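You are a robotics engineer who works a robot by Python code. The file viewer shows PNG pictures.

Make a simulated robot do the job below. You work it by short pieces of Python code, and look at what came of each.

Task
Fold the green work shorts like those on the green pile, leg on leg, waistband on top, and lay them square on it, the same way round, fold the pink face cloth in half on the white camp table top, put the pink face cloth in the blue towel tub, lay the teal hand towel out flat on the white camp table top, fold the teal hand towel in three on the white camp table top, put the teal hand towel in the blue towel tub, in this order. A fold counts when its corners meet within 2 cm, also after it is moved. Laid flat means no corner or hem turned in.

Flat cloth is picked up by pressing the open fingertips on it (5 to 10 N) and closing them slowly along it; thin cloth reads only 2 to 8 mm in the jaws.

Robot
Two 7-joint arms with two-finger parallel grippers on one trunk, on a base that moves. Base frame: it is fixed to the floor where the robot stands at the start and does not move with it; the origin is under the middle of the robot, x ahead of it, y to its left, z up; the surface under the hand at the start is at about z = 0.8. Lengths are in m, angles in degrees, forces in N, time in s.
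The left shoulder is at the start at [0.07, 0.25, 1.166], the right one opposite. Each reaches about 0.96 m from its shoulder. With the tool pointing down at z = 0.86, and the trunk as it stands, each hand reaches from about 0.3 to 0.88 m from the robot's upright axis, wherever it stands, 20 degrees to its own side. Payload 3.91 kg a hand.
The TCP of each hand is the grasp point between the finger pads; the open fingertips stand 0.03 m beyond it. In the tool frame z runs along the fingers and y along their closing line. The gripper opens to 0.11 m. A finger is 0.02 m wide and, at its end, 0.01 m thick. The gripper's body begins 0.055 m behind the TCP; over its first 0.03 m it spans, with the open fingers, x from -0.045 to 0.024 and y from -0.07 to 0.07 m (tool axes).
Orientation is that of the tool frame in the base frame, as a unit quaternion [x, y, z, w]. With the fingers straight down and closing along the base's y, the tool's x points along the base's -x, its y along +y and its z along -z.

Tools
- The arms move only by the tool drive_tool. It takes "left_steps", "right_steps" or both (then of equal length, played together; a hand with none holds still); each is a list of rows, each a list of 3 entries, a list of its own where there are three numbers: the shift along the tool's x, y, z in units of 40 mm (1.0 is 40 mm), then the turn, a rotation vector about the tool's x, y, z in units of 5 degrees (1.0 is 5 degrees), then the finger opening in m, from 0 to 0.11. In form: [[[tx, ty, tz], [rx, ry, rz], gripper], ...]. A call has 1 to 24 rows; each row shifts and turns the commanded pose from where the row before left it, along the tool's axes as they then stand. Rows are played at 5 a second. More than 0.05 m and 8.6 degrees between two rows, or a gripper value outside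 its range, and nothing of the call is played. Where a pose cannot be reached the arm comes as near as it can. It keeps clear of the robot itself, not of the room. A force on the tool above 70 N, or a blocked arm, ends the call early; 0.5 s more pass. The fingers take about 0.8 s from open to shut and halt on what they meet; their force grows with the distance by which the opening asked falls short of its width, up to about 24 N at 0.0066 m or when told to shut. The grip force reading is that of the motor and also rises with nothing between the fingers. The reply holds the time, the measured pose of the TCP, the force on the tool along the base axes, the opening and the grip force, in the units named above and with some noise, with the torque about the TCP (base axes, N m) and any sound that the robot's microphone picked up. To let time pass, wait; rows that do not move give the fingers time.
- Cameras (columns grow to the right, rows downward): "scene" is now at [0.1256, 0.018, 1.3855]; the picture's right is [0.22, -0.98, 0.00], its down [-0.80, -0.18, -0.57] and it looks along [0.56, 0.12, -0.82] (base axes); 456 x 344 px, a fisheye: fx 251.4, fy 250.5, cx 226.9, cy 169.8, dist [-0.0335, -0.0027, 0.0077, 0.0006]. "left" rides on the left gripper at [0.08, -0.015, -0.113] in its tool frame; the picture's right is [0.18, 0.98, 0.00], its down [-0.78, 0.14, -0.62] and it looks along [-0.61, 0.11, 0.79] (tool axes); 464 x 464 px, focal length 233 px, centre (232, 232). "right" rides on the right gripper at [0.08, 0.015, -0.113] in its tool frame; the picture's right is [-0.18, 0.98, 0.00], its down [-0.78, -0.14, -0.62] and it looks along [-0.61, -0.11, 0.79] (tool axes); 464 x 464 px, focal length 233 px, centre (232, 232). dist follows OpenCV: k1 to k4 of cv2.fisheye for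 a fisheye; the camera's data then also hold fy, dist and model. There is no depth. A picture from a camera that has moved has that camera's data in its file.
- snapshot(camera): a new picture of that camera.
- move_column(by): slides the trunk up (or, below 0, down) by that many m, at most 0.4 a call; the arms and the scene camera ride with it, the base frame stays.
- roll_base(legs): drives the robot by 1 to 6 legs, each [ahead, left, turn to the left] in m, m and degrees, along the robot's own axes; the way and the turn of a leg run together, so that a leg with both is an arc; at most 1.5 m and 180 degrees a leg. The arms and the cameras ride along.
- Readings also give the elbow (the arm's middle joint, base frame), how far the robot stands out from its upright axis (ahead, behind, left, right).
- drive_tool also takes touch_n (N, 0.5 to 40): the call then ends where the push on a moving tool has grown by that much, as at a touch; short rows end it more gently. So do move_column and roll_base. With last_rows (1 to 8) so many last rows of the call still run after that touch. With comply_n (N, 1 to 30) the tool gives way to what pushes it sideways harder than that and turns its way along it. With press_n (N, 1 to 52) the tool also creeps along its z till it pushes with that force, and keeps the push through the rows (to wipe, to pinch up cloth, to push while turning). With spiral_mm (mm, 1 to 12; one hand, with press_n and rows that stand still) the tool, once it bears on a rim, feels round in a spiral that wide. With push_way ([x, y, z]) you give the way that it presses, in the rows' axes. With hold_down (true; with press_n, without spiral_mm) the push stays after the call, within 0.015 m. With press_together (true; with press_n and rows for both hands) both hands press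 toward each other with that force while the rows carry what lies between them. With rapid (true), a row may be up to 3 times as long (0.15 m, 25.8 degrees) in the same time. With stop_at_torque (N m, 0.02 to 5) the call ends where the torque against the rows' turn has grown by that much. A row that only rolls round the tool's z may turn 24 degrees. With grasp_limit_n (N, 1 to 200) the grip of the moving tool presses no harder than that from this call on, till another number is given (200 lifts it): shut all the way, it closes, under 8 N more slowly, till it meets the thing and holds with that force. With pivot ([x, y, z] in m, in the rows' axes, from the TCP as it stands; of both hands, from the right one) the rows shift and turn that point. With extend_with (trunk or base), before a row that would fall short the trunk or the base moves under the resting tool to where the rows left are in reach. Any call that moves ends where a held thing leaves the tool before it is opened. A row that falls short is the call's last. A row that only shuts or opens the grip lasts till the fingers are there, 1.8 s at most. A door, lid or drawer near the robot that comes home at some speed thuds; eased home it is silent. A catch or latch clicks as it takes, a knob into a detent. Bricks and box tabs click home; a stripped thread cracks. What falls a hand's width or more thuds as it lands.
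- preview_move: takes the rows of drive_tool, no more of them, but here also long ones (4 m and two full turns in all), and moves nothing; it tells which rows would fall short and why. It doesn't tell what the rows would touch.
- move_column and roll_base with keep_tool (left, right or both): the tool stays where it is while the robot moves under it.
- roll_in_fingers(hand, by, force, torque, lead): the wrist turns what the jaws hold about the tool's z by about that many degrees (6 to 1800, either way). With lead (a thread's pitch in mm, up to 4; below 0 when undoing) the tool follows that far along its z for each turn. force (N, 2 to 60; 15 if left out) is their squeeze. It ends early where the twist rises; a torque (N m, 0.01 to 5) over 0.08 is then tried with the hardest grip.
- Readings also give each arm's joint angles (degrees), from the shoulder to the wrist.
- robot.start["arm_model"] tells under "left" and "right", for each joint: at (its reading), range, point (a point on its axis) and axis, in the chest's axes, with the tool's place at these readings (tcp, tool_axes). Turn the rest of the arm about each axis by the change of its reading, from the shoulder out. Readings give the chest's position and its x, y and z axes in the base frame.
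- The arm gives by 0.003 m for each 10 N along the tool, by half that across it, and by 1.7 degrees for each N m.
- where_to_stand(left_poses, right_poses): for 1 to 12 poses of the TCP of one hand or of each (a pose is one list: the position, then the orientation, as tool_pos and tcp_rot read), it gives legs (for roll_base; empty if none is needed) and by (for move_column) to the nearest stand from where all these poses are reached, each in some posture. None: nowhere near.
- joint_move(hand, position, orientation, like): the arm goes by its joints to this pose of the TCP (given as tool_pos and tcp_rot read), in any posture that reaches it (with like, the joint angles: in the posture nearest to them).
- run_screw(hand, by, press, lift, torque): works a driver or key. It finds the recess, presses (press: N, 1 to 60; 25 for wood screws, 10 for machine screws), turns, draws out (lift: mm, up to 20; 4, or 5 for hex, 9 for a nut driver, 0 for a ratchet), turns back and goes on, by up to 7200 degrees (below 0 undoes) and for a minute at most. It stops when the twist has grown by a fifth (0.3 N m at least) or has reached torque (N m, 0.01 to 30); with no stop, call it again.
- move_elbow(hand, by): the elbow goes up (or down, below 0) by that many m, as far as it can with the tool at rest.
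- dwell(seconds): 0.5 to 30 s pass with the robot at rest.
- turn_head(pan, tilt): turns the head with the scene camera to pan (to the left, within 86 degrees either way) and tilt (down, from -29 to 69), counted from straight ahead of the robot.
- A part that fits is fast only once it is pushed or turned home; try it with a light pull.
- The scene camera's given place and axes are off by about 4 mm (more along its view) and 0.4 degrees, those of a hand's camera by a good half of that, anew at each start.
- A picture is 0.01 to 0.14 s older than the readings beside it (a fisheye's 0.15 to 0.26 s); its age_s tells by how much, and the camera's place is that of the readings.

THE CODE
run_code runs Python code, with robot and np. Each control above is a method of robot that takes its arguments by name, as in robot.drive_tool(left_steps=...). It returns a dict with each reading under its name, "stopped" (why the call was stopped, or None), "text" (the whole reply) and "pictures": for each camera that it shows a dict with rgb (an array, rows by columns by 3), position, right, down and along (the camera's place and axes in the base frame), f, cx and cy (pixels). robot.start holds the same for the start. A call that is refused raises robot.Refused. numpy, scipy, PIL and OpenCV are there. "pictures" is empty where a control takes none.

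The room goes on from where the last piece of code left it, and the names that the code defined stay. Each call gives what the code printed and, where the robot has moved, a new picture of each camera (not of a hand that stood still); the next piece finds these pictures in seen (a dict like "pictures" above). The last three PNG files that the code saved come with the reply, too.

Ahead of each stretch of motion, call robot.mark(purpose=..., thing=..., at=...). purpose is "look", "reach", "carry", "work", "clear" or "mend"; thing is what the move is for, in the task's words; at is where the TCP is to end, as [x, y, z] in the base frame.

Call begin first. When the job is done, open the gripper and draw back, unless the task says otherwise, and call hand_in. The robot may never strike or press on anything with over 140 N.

Request:
begin()

```text
The code runs in /workdir/runs/start0.
t: 0.0
left_tool_pos: [0.3674, 0.437, 1.1644]
left_tcp_rot: [-0.003, 1.0, 0.002, 0.0]
left_contact_force: [0.0, 0.0, 0.0]
left_torque: [0.0, 0.0, 0.0]
left_width: 0.11
left_gripper_force: 0.0
left_joint angles: [16.3, 109.4, 5.7, 124.5, 118.0, -97.2, 34.7]
left_elbow: [0.0511, 0.6268, 1.301]
right_tool_pos: [0.5787, 0.0049, 1.1243]
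right_tcp_rot: [-0.003, 1.0, 0.001, -0.001]
right_contact_force: [0.0, 0.0, 0.0]
right_torque: [0.0, 0.0, 0.0]
right_width: 0.11
right_gripper_force: 0.1
right_joint angles: [105.4, 16.1, -88.4, 87.5, -75.4, 96.2, -107.8]
right_elbow: [0.4462, -0.3421, 1.2699]
trunk travel left (down, up): [-0.601, 0.339]
robot x, y, heading: [0.0008, 0.0022, 0.1]
stands out: [0.63, 0.29, 0.71, 0.41]
chest position: [0.0036, 0.0018, 1.1659]
chest axes: [[1.0, 0.0, -0.0031], [0.0, 1.0, -0.0015], [0.0031, 0.0015, 1.0]]
head pan, tilt: [12.5, 54.8]
at 0 s; pictures: scene, right, left
```

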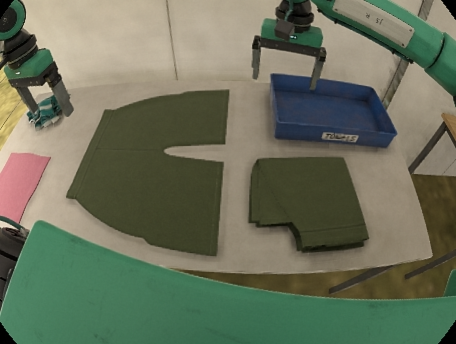

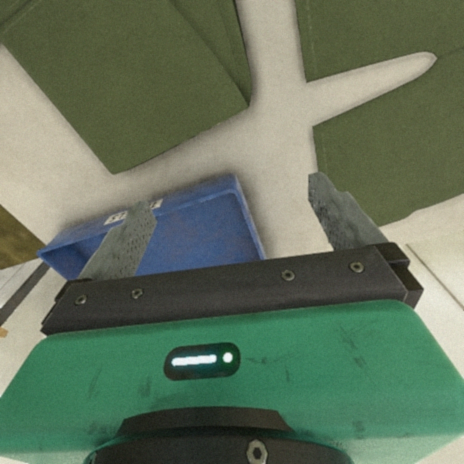

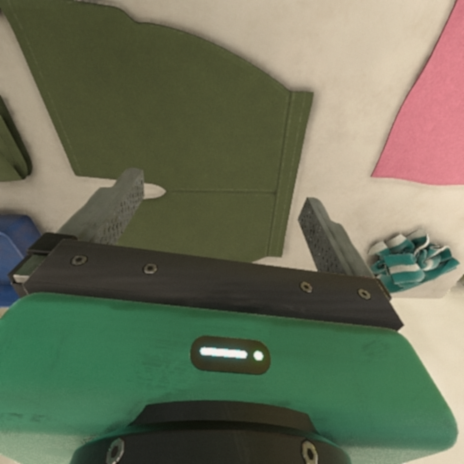

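```python
import cv2, json
from PIL import Image
print(robot.start.keys())
for k,v in robot.start['pictures'].items():
    print(k,{a:(b if a!='rgb' else b.shape) for a,b in v.items()})
print(robot.start['arm_model'])
print([m for m in dir(robot) if not m.startswith('_')])
S=robot.start['pictures']
Image.fromarray(S['scene']['rgb']).resize((456*3,344*3),Image.LANCZOS).save('s0.png')
```

```text
dict_keys(['stopped', 'text', 't', 'left_tool_pos', 'left_tcp_rot', 'left_contact_force', 'left_torque', 'left_width', 'left_gripper_force', 'left_joint angles', 'left_elbow', 'right_tool_pos', 'right_tcp_rot', 'right_contact_force', 'right_torque', 'right_width', 'right_gripper_force', 'right_joint angles', 'right_elbow', 'trunk travel left (down, up)', 'robot x, y, heading', 'stands out', 'chest position', 'chest axes', 'head pan, tilt', 'pictures', 'arm_model'])
scene {'position': array([0.1256, 0.018 , 1.3855]), 'right': array([ 2.165e-01, -9.763e-01,  8.000e-04]), 'down': array([-0.7994, -0.1778, -0.5739]), 'along': array([ 0.5605,  0.1236, -0.8189]), 'f': 251.4, 'cx': 226.9, 'cy': 169.8, 'fy': 250.5, 'dist': array([-0.0335, -0.0027,  0.0077,  0.0006]), 'model': 'fisheye', 'age_s': 0.189, 'rgb': (344, 456, 3)}
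right {'position': array([0.4983, 0.0188, 1.2377]), 'right': array([0.1749, 0.9845, 0.0017]), 'down': array([ 0.7772, -0.1391,  0.6138]), 'along': array([ 0.6046, -0.1059, -0.7894]), 'f': 233.2, 'cx': 232.0, 'cy': 232.0, 'age_s': 0.046, 'rgb': (464, 464, 3)}
left {'position': array([0.2878, 0.4213, 1.2775]), 'right': array([-0.1812,  0.9835,  0.0048]), 'down': array([0.7754, 0.1398, 0.6158]), 'along': array([ 0.6049,  0.1153, -0.7878]), 'f': 233.2, 'cx': 232.0, 'cy': 232.0, 'age_s': 0.036, 'rgb': (464, 464, 3)}
{'left': {'at': [16.26, 109.36, 5.73, 124.48, 118.0, -97.19, 34.69], 'range': [[-66.0, 170.0], [-23.0, 147.0], [-147.0, 147.0], [2.0, 144.0], [-164.0, 164.0], [-115.0, 115.0], [-172.0, 172.0]], 'point': [[0.0663, 0.1726, 0.0008], [0.0663, 0.2482, 0.0009], [0.0551, 0.3614, 0.0392], [0.0474, 0.6247, 0.1361], [0.1532, 0.5734, 0.1605], [0.3589, 0.4321, 0.1921], [0.3592, 0.4325, 0.1371]], 'axis': [[0.0, -1.0, -0.0015], [0.9591, -0.0004, 0.283], [0.0938, -0.943, -0.3193], [0.3614, 0.3311, -0.8716], [-0.8178, 0.5615, -0.1258], [-0.5651, -0.825, -0.009], [-0.0057, -0.0071, 1.0]], 'slides': [False, False, False, False, False, False, False], 'tcp': [0.36, 0.4335, 0.0021], 'tool_axes': [[-1.0, -0.0049, -0.0057], [-0.005, 1.0, 0.007], [0.0057, 0.0071, -1.0]]}, 'right': {'at': [105.36, 16.09, -88.39, 87.55, -75.45, 96.21, -107.83], 'range': [[-66.0, 170.0], [-23.0, 147.0], [-147.0, 147.0], [2.0, 144.0], [-164.0, 164.0], [-115.0, 115.0], [-172.0, 172.0]], 'point': [[0.0663, -0.1762, 0.0003], [0.0663, -0.2518, 0.0002], [0.1774, -0.2851, 0.031], [0.4418, -0.3436, 0.105], [0.4955, -0.2378, 0.1235], [0.5706, 0.0006, 0.1521], [0.5709, 0.0008, 0.0971]], 'axis': [[0.0, -1.0, -0.0015], [0.2679, 0.0015, -0.9634], [0.9257, -0.2776, 0.257], [-0.2753, -0.0284, 0.9609], [0.2988, 0.9475, 0.1136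], [-0.9536, 0.3011, -0.0028], [0.0043, 0.0044, -1.0]], 'slides': [False, False, False, False, False, False, False], 'tcp': [0.5715, 0.0014, -0.0379], 'tool_axes': [[-1.0, -0.0054, -0.0043], [-0.0054, 1.0, 0.0044], [0.0043, 0.0044, -1.0]]}}
['Refused', 'start']
at 0 s; pictures: s0.png
```

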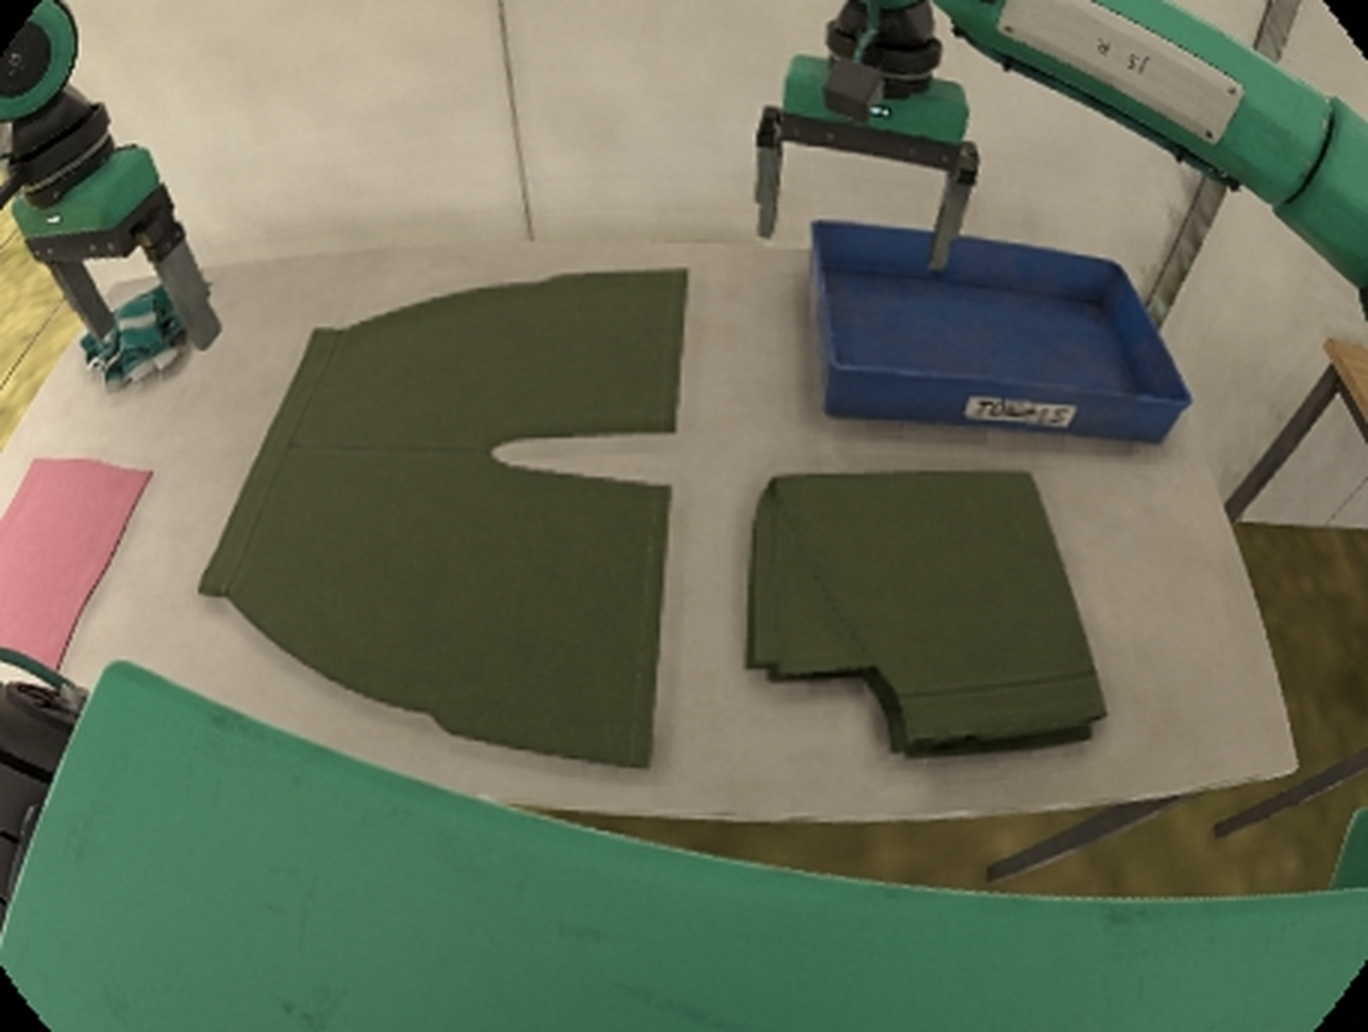

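```python
from scipy.spatial.transform import Rotation as Rot
from PIL import ImageDraw
def proj(c,P):
    P=np.asarray(P,float); d=P-np.asarray(c['position'])
    x=d@np.asarray(c['right']); y=d@np.asarray(c['down']); z=d@np.asarray(c['along'])
    if c.get('model')=='fisheye':
        r=np.hypot(x,y); th=np.arctan2(r,z); k=c['dist']
        td=th*(1+k[0]*th**2+k[1]*th**4+k[2]*th**6+k[3]*th**8)
        s=td/np.maximum(r,1e-9)
        return np.stack([c['f']*x*s+c['cx'],c['fy']*y*s+c['cy']],-1)
    z=np.where(z>1e-3,z,1e-9)
    return np.stack([c['f']*x/z+c['cx'],c['f']*y/z+c['cy']],-1)
def ray(c,u,v):
    if c.get('model')=='fisheye':
        a=(u-c['cx'])/c['f']; b=(v-c['cy'])/c['fy']; td=np.hypot(a,b); th=td; k=c['dist']
        for _ in range(20): th=td/(1+k[0]*th**2+k[1]*th**4+k[2]*th**6+k[3]*th**8)
        s=np.sin(th)/max(td,1e-9); d=np.array([a*s,b*s,np.cos(th)])
    else:
        d=np.array([(u-c['cx'])/c['f'],(v-c['cy'])/c['f'],1.])
    d=d[0]*np.asarray(c['right'])+d[1]*np.asarray(c['down'])+d[2]*np.asarray(c['along'])
    return d/np.linalg.norm(d)
def hit(c,u,v,z=0.8):
    d=ray(c,u,v); p=np.asarray(c['position']); return p+d*(z-p[2])/d[2]
def tri(obs):
    A=np.zeros((3,3)); b=np.zeros(3)
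    for c,u,v in obs:
        d=ray(c,u,v); M=np.eye(3)-np.outer(d,d); A+=M; b+=M@np.asarray(c['position'])
    p=np.linalg.solve(A,b)
    return p,[np.round(proj(c,p)-[u,v],1) for c,u,v in obs]
def ortho(c,xr=(0.1,0.95),yr=(-0.55,1.0),z=0.8,res=0.0012,grid=0.05,name=None,gain=1.0,pts=None):
    xs=np.arange(xr[1],xr[0],-res); ys=np.arange(yr[1],yr[0],-res)
    X,Y=np.meshgrid(xs,ys,indexing='ij')
    uv=proj(c,np.stack([X,Y,np.full_like(X,z)],-1)).astype(np.float32)
    im=cv2.remap(np.ascontiguousarray(c['rgb']),uv[...,0],uv[...,1],cv2.INTER_CUBIC)
    im=np.clip(im.astype(float)*gain,0,255).astype(np.uint8)
    if name is None: return im,xs,ys
    I=Image.fromarray(im); D=ImageDraw.Draw(I,'RGBA')
    if grid:
        for x in np.arange(np.ceil(xr[0]/grid)*grid,xr[1],grid):
            r=(xr[1]-x)/res; D.line([(0,r),(I.width,r)],fill=(255,255,0,60)); D.text((2,r-10),'%.2f'%x,fill=(255,0,0,255))
        for y in np.arange(np.ceil(yr[0]/grid)*grid,yr[1],grid):
            r=(yr[1]-y)/res; D.line([(r,0),(r,I.height)],fill=(255,255,0,60)); D.text((r+2,2),'%.2f'%y,fill=(255,0,0,255))
    if pts is not None:
        for p in pts:
            a=(yr[1]-p[1])/res; b=(xr[1]-p[0])/res; D.ellipse([a-3,b-3,a+3,b+3],outline=(255,0,0,255))
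    I.save(name); return im,xs,ys
def crop(c,box,k,name,gain=1.0):
    im=np.clip(c['rgb'].astype(float)*gain,0,255).astype(np.uint8)
    Image.fromarray(im).crop(box).resize((int((box[2]-box[0])*k),int((box[3]-box[1])*k)),Image.BICUBIC).save(name)
_=ortho(S['scene'],name='o1.png',gain=1.3)
_=ortho(S['right'],xr=(0.2,0.9),yr=(-0.4,0.4),res=0.0008,name='o2.png',gain=1.3)
_=ortho(S['left'],xr=(0.1,0.9),yr=(0,1.0),res=0.0009,name='o3.png',gain=1.3)
```

```text
at 0 s; pictures: o1.png, o2.png, o3.png
```

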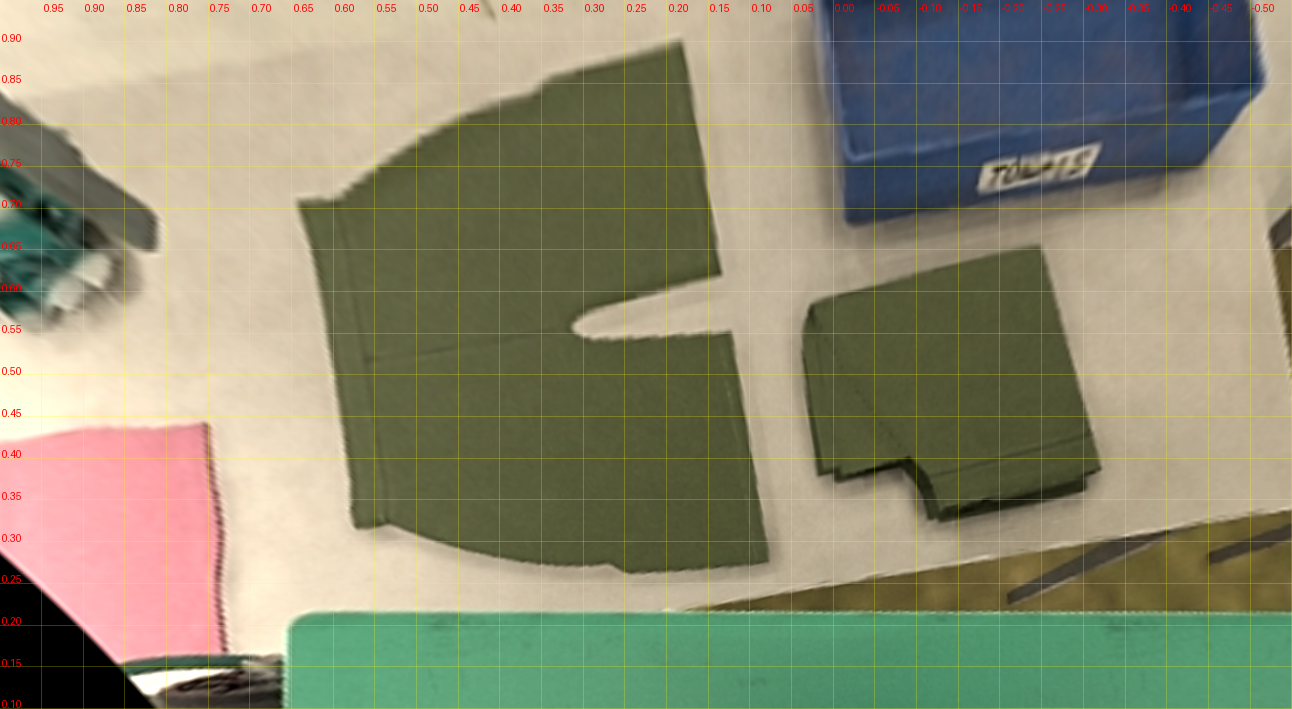

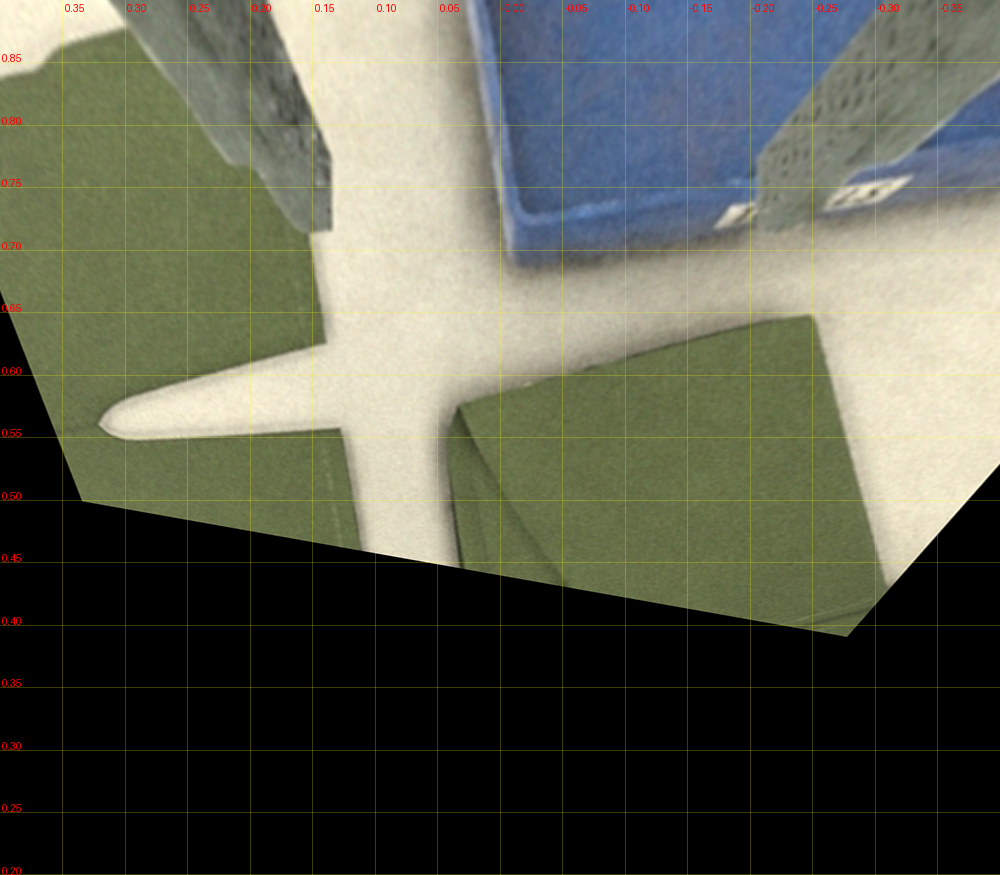

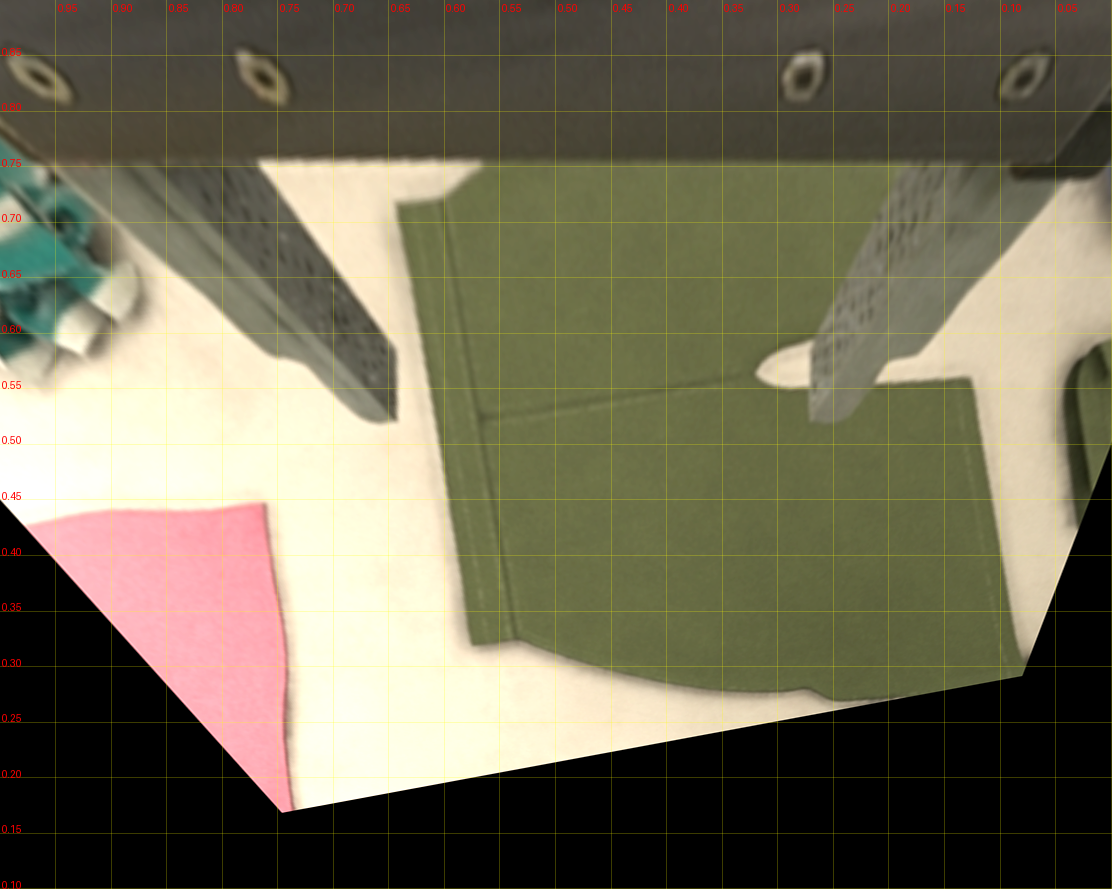

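```python
def avg_snap(cam,n=6):
    ims=[]
    for i in range(n):
        r=robot.snapshot(camera=cam); c=r['pictures'][cam]; ims.append(c['rgb'].astype(float))
    c=dict(c); c['rgb']=np.clip(np.mean(ims,0),0,255).astype(np.uint8); return c
sc0=avg_snap('scene'); rc0=avg_snap('right'); lc0=avg_snap('left')
crop(sc0,(235,145,385,265),8,'a.png',gain=2.2)
crop(rc0,(0,0,280,190),4.5,'b.png',gain=1.8)
crop(lc0,(0,70,100,200),7,'c.png',gain=1.8)
```

```text
at 0 s; pictures: a.png, b.png, c.png
```

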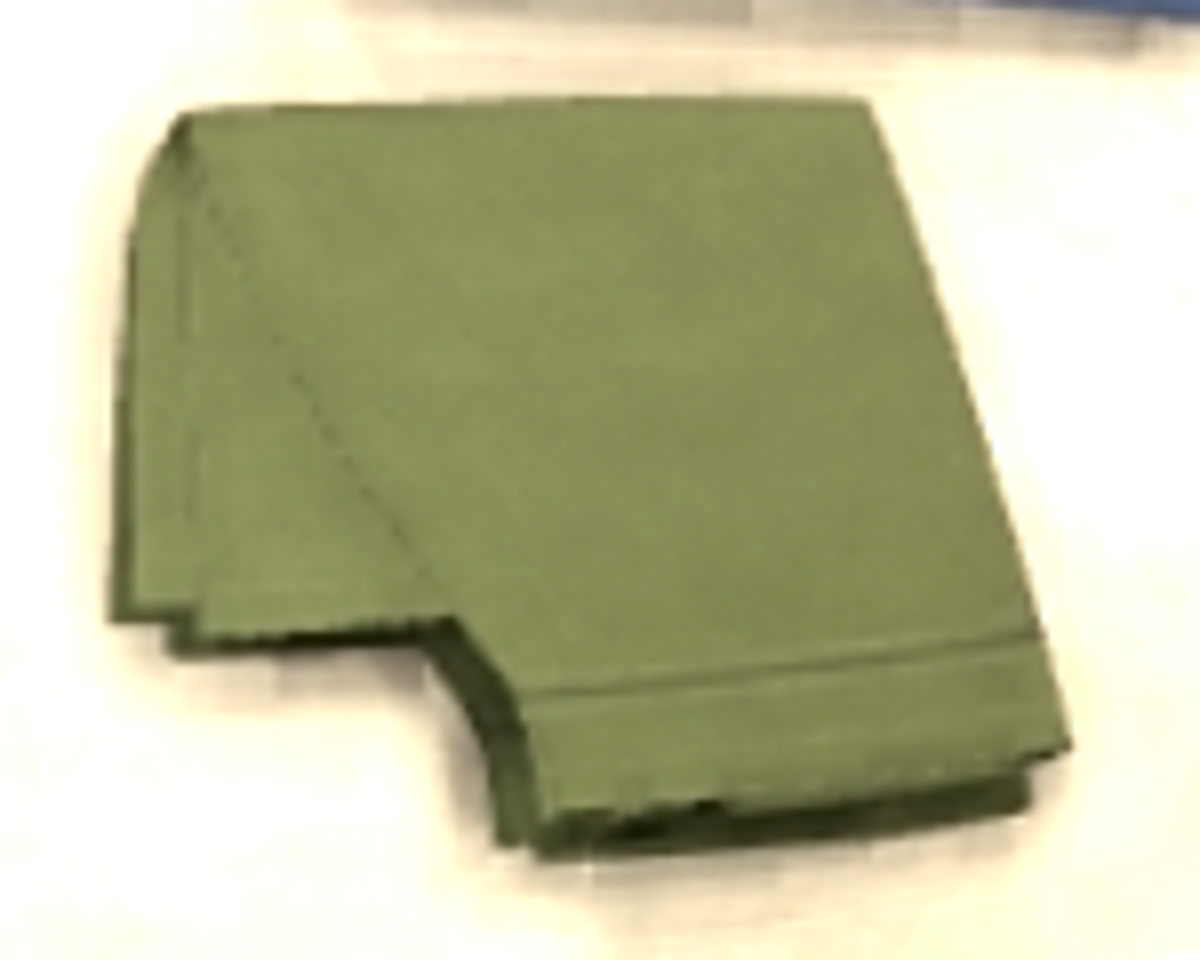

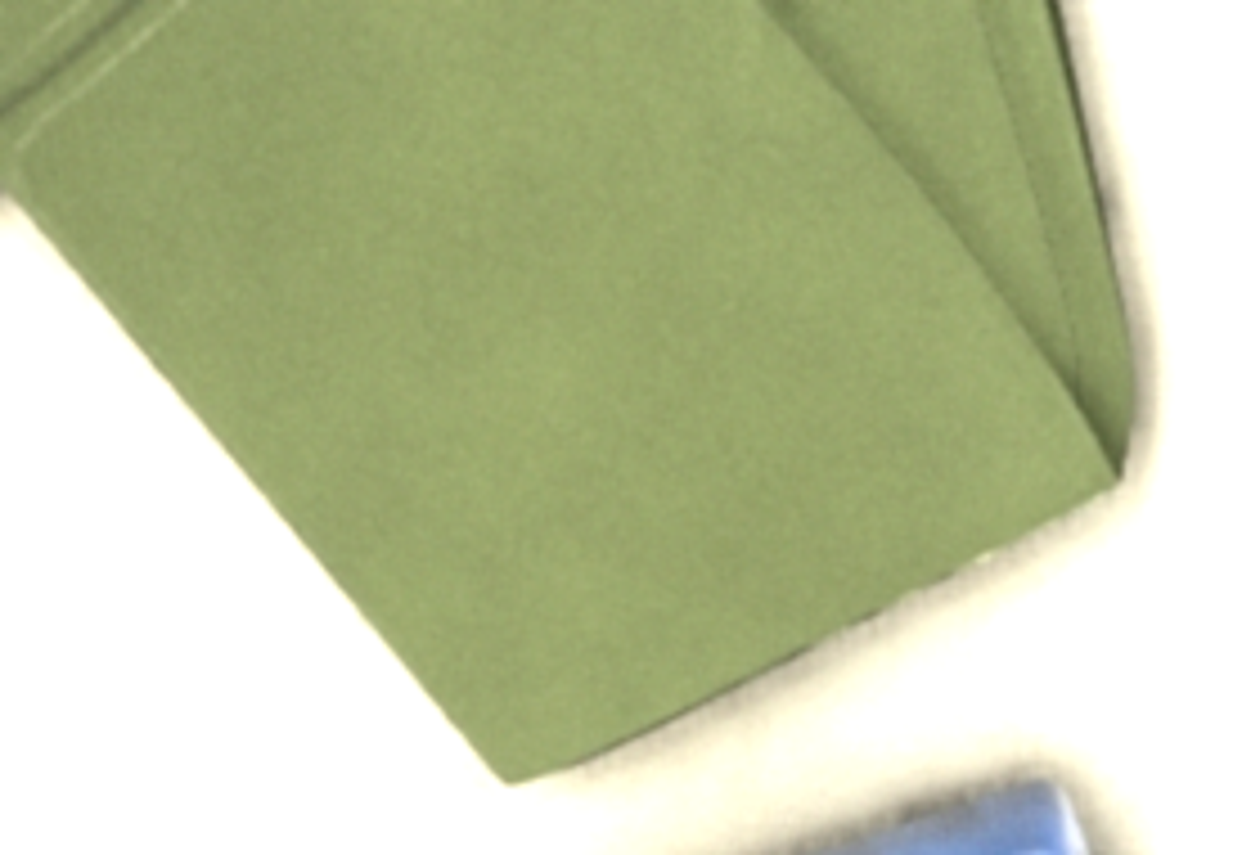

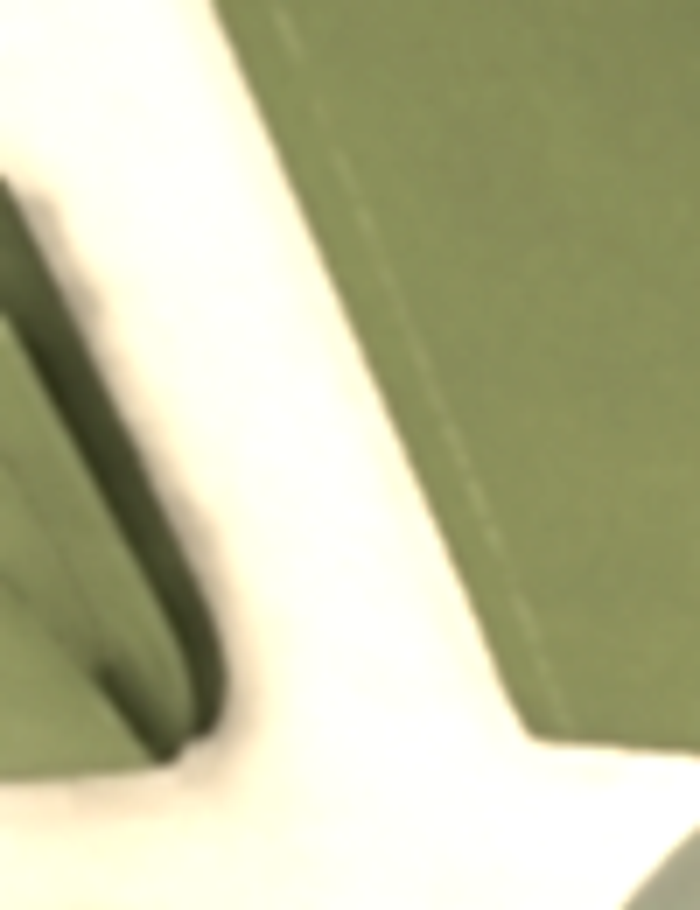

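```python
print('pile far right',tri([(sc0,235+866/8-.5,145+98/8-.5),(rc0,510/4.5-.5,785/4.5-.5)]))
print('pile far left',tri([(sc0,235+185/8-.5,145+115/8-.5),(rc0,1120/4.5-.5,478/4.5-.5),(lc0,165/7-.5,70+762/7-.5)]))
crop(sc0,(55,80,245,270),6,'a.png',gain=1.8)
crop(rc0,(280,0,464,240),4.5,'b.png',gain=1.5)
crop(lc0,(0,0,340,270),3.5,'c.png',gain=1.4)
```

```text
pile far right (array([ 0.64242612, -0.23880794,  0.81619277]), [array([-0.2,  0.1]), array([-0.3,  0.2])])
pile far left (array([0.57301088, 0.02993394, 0.81856302]), [array([-1.2, -1. ]), array([-1.9,  1.4]), array([-0.3, -1.8])])
at 0 s; pictures: a.png, b.png, c.png
```

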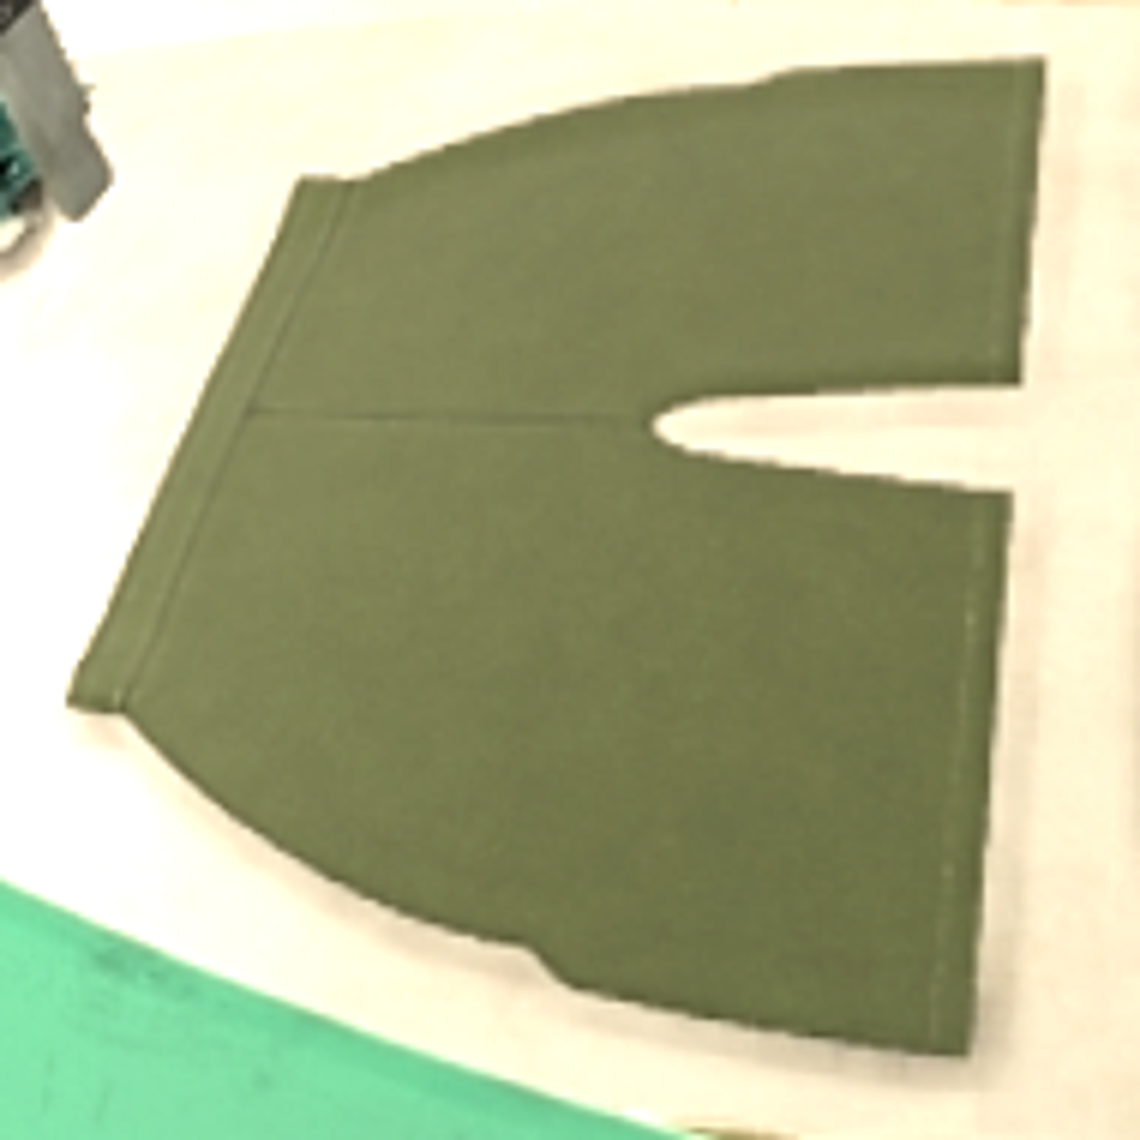

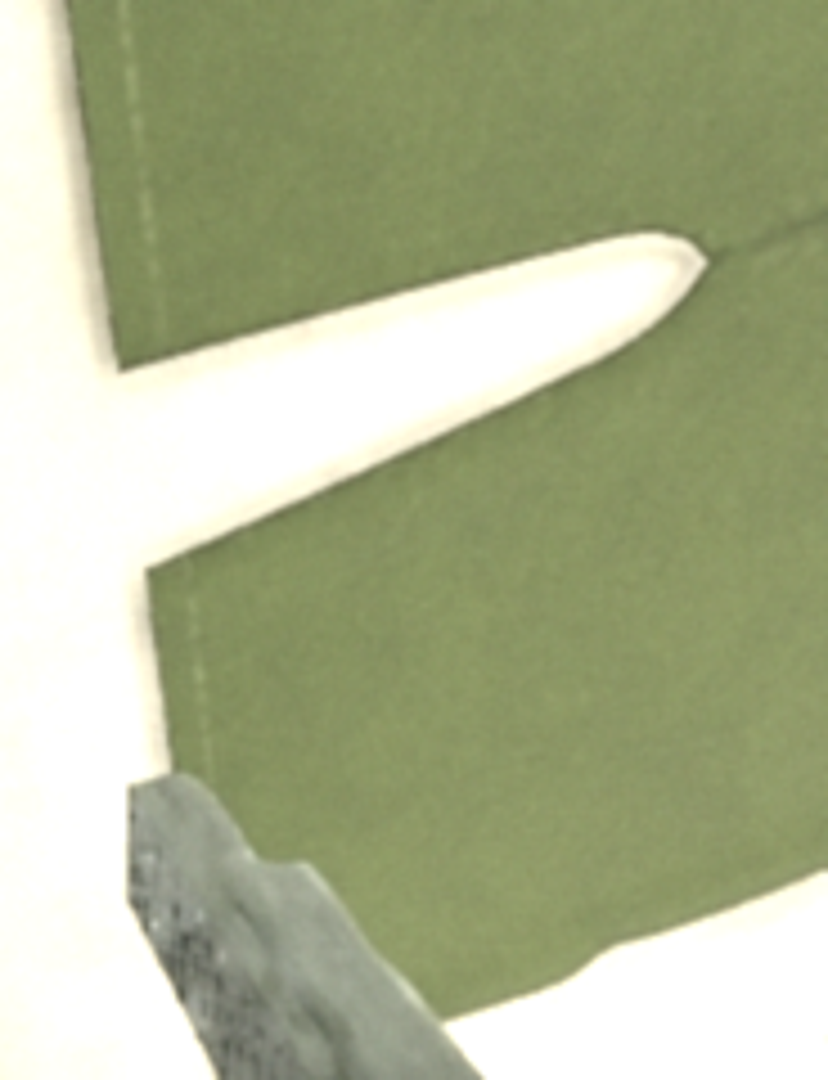

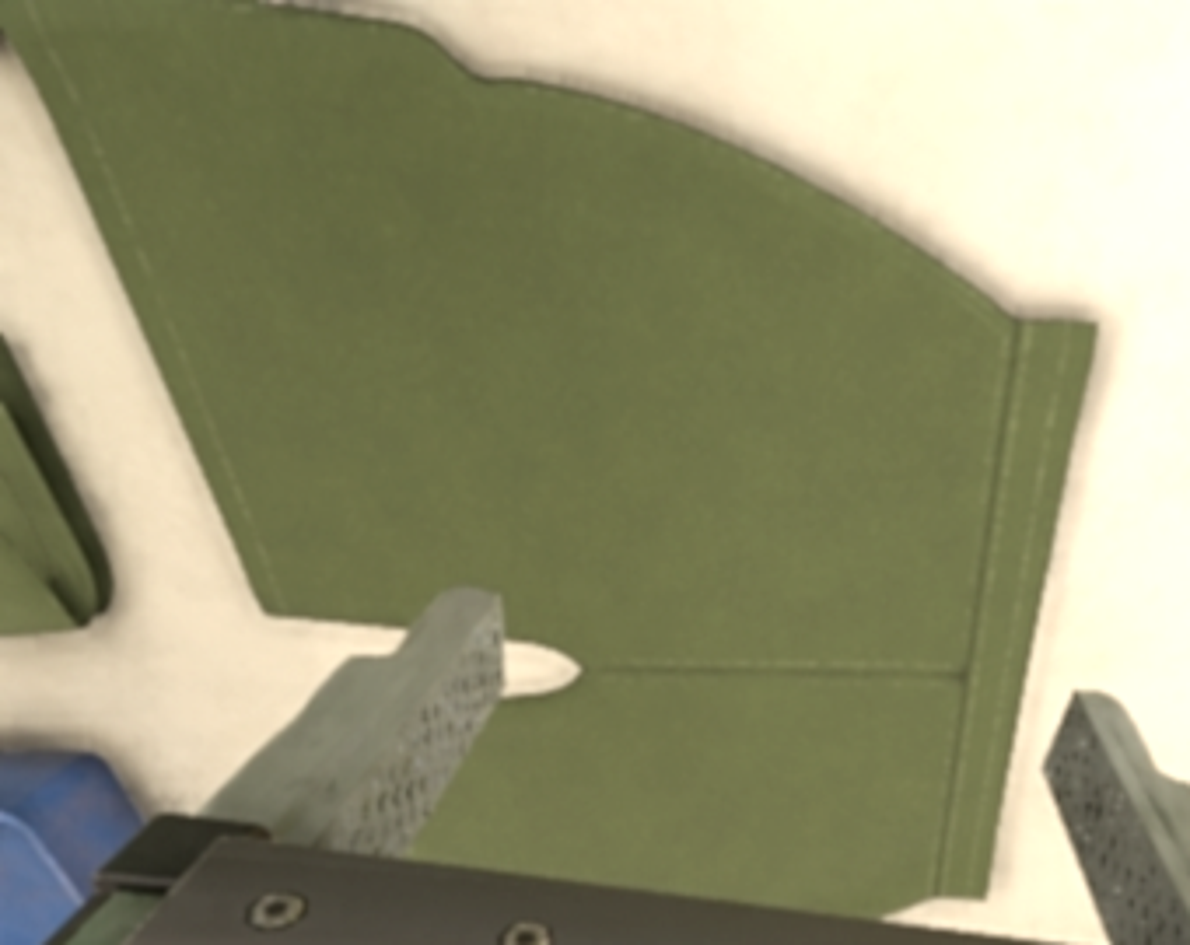

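```python
sA=lambda u,v:(sc0,55+u/6-.5,80+v/6-.5)
sB=lambda u,v:(rc0,280+u/4.5-.5,v/4.5-.5)
sC=lambda u,v:(lc0,u/3.5-.5,v/3.5-.5)
np.set_printoptions(precision=4,suppress=True,linewidth=160)
print('crotch',tri([sA(653,428),sB(708,262),sC(582,670)]))
print('near in hem',tri([sA(1014,492),sB(120,372),sC(266,613)]))
print('far in hem',tri([sA(1021,384),sB(146,570)]))
print('near waist',tri([sA(66,705),sC(1098,322)]))
print('far waist',tri([sA(299,177),sC(986,898)]))
for n,o in dict(crotch=sA(653,428),nih=sA(1014,492),fih=sA(1021,384),nw=sA(66,705),fw=sA(299,177),noh=sA(971,1057),foh=sA(1046,57)).items(): print(n,hit(*o,0.802))
sP=lambda u,v:(sc0,235+u/8-.5,145+v/8-.5)
for n,o in dict(fr=sP(866,98),fl=sP(185,115),hem_out=sP(135,608),hem2=sP(200,640),hemx=sP(455,618),wl=sP(540,815),wr=sP(1073,745),wl_low=sP(535,862),wr_low=sP(1032,810)).items(): print(n,hit(*o,0.818))
_=ortho(sc0,xr=(0.27,0.72),yr=(-0.38,0.12),z=0.818,res=0.0005,name='o1.png',gain=2)
```

```text
crotch (array([0.5616, 0.3201, 0.7968]), [array([-0.8, -1.6]), array([-2.8,  1. ]), array([-0.1, -1.8])])
near in hem (array([0.5585, 0.1263, 0.7966]), [array([-0.9, -1. ]), array([-1.9,  0.6]), array([-0.1, -1.1])])
far in hem (array([0.627 , 0.1383, 0.7952]), [array([-0.8, -0.4]), array([-1.5, -0.1])])
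near waist (array([0.3181, 0.5769, 0.7964]), [array([ 0.2, -0.2]), array([ 0.4, -0.5])])
far waist (array([0.7095, 0.6424, 0.8026]), [array([ 0.2, -0.6]), array([ 0.2, -0.7])])
crotch [0.5523 0.3124 0.802 ]
nih [0.5517 0.1221 0.802 ]
fih [0.6202 0.1342 0.802 ]
nw [0.3155 0.572  0.802 ]
fw [0.7071 0.6419 0.802 ]
noh [0.2761 0.0765 0.802 ]
foh [0.8992 0.1814 0.802 ]
fr [ 0.6414 -0.2388  0.818 ]
fl [0.5705 0.0261 0.818 ]
hem_out [0.3782 0.012  0.818 ]
hem2 [ 0.3715 -0.0095  0.818 ]
hemx [ 0.3938 -0.0878  0.818 ]
wl [ 0.3328 -0.1216  0.818 ]
wr [ 0.3805 -0.3108  0.818 ]
wl_low [ 0.3175 -0.1217  0.818 ]
wr_low [ 0.3555 -0.2939  0.818 ]
at 0 s; pictures: o1.png
```

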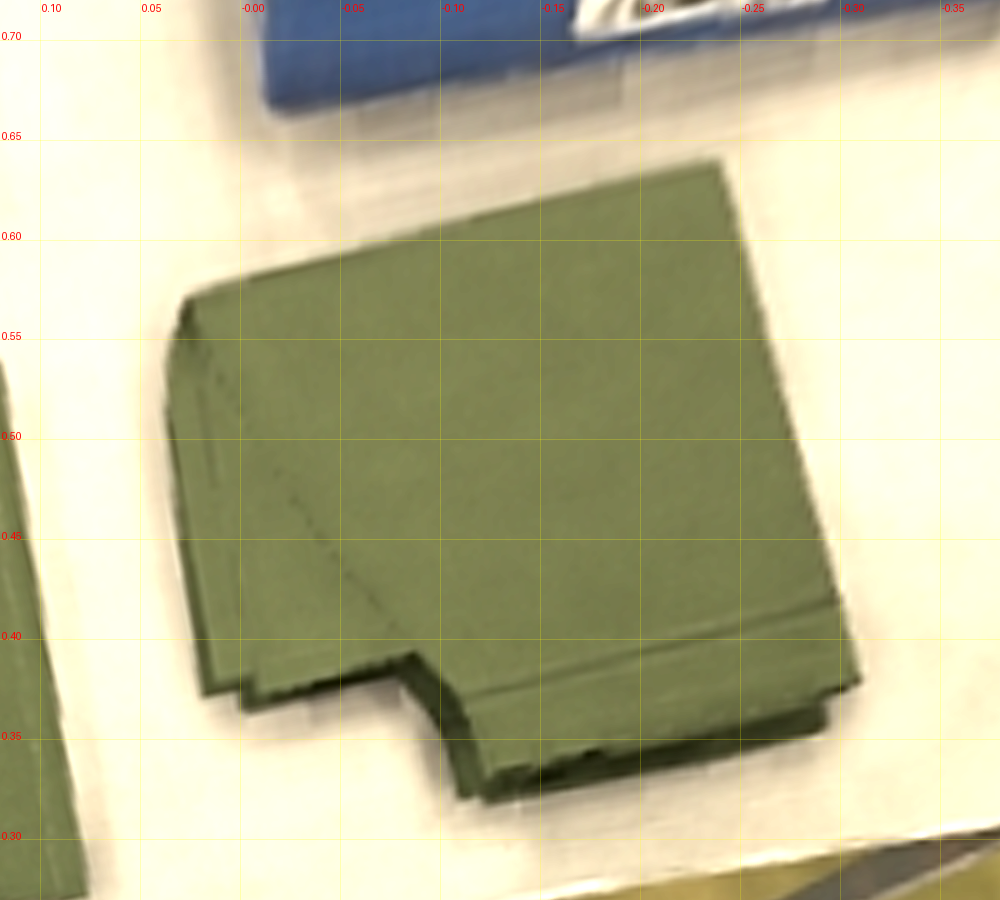

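```python
robot.mark(purpose='look',thing='white camp table top',at=[0.37,0.44,1.16])
r=robot.turn_head(pan=62,tilt=42); print(r['text'])
c=avg_snap('scene'); sc1=c
crop(c,(0,0,456,344),3,'a.png',gain=1.1)
_=ortho(c,xr=(-0.05,1.0),yr=(0.2,1.45),res=0.0011,name='o1.png',gain=1.1)
```

```text
t: 1.6
left_tool_pos: [0.3676, 0.4373, 1.1642]
left_tcp_rot: [-0.003, 1.0, 0.002, -0.001]
left_contact_force: [-0.1, 0.0, 0.1]
left_torque: [0.0, -0.01, -0.01]
left_width: 0.11
left_gripper_force: 0.1
left_joint angles: [16.2, 109.3, 5.7, 124.4, 118.0, -97.2, 34.6]
left_elbow: [0.0519, 0.627, 1.301]
right_tool_pos: [0.5787, 0.0049, 1.1245]
right_tcp_rot: [-0.003, 1.0, 0.0, -0.002]
right_contact_force: [0.0, -0.2, 0.1]
right_torque: [0.02, -0.01, 0.0]
right_width: 0.11
right_gripper_force: 0.1
right_joint angles: [105.4, 16.1, -88.4, 87.5, -75.4, 96.3, -107.9]
right_elbow: [0.446, -0.3412, 1.27]
trunk travel left (down, up): [-0.601, 0.339]
robot x, y, heading: [0.0008, 0.0022, 0.1]
stands out: [0.63, 0.29, 0.71, 0.41]
chest position: [0.0036, 0.0018, 1.1659]
chest axes: [[1.0, 0.0, -0.0031], [0.0, 1.0, -0.0016], [0.0031, 0.0016, 1.0]]
head pan, tilt: [61.9, 42.0]
at 2 s; pictures: scene, a.png, o1.png
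```

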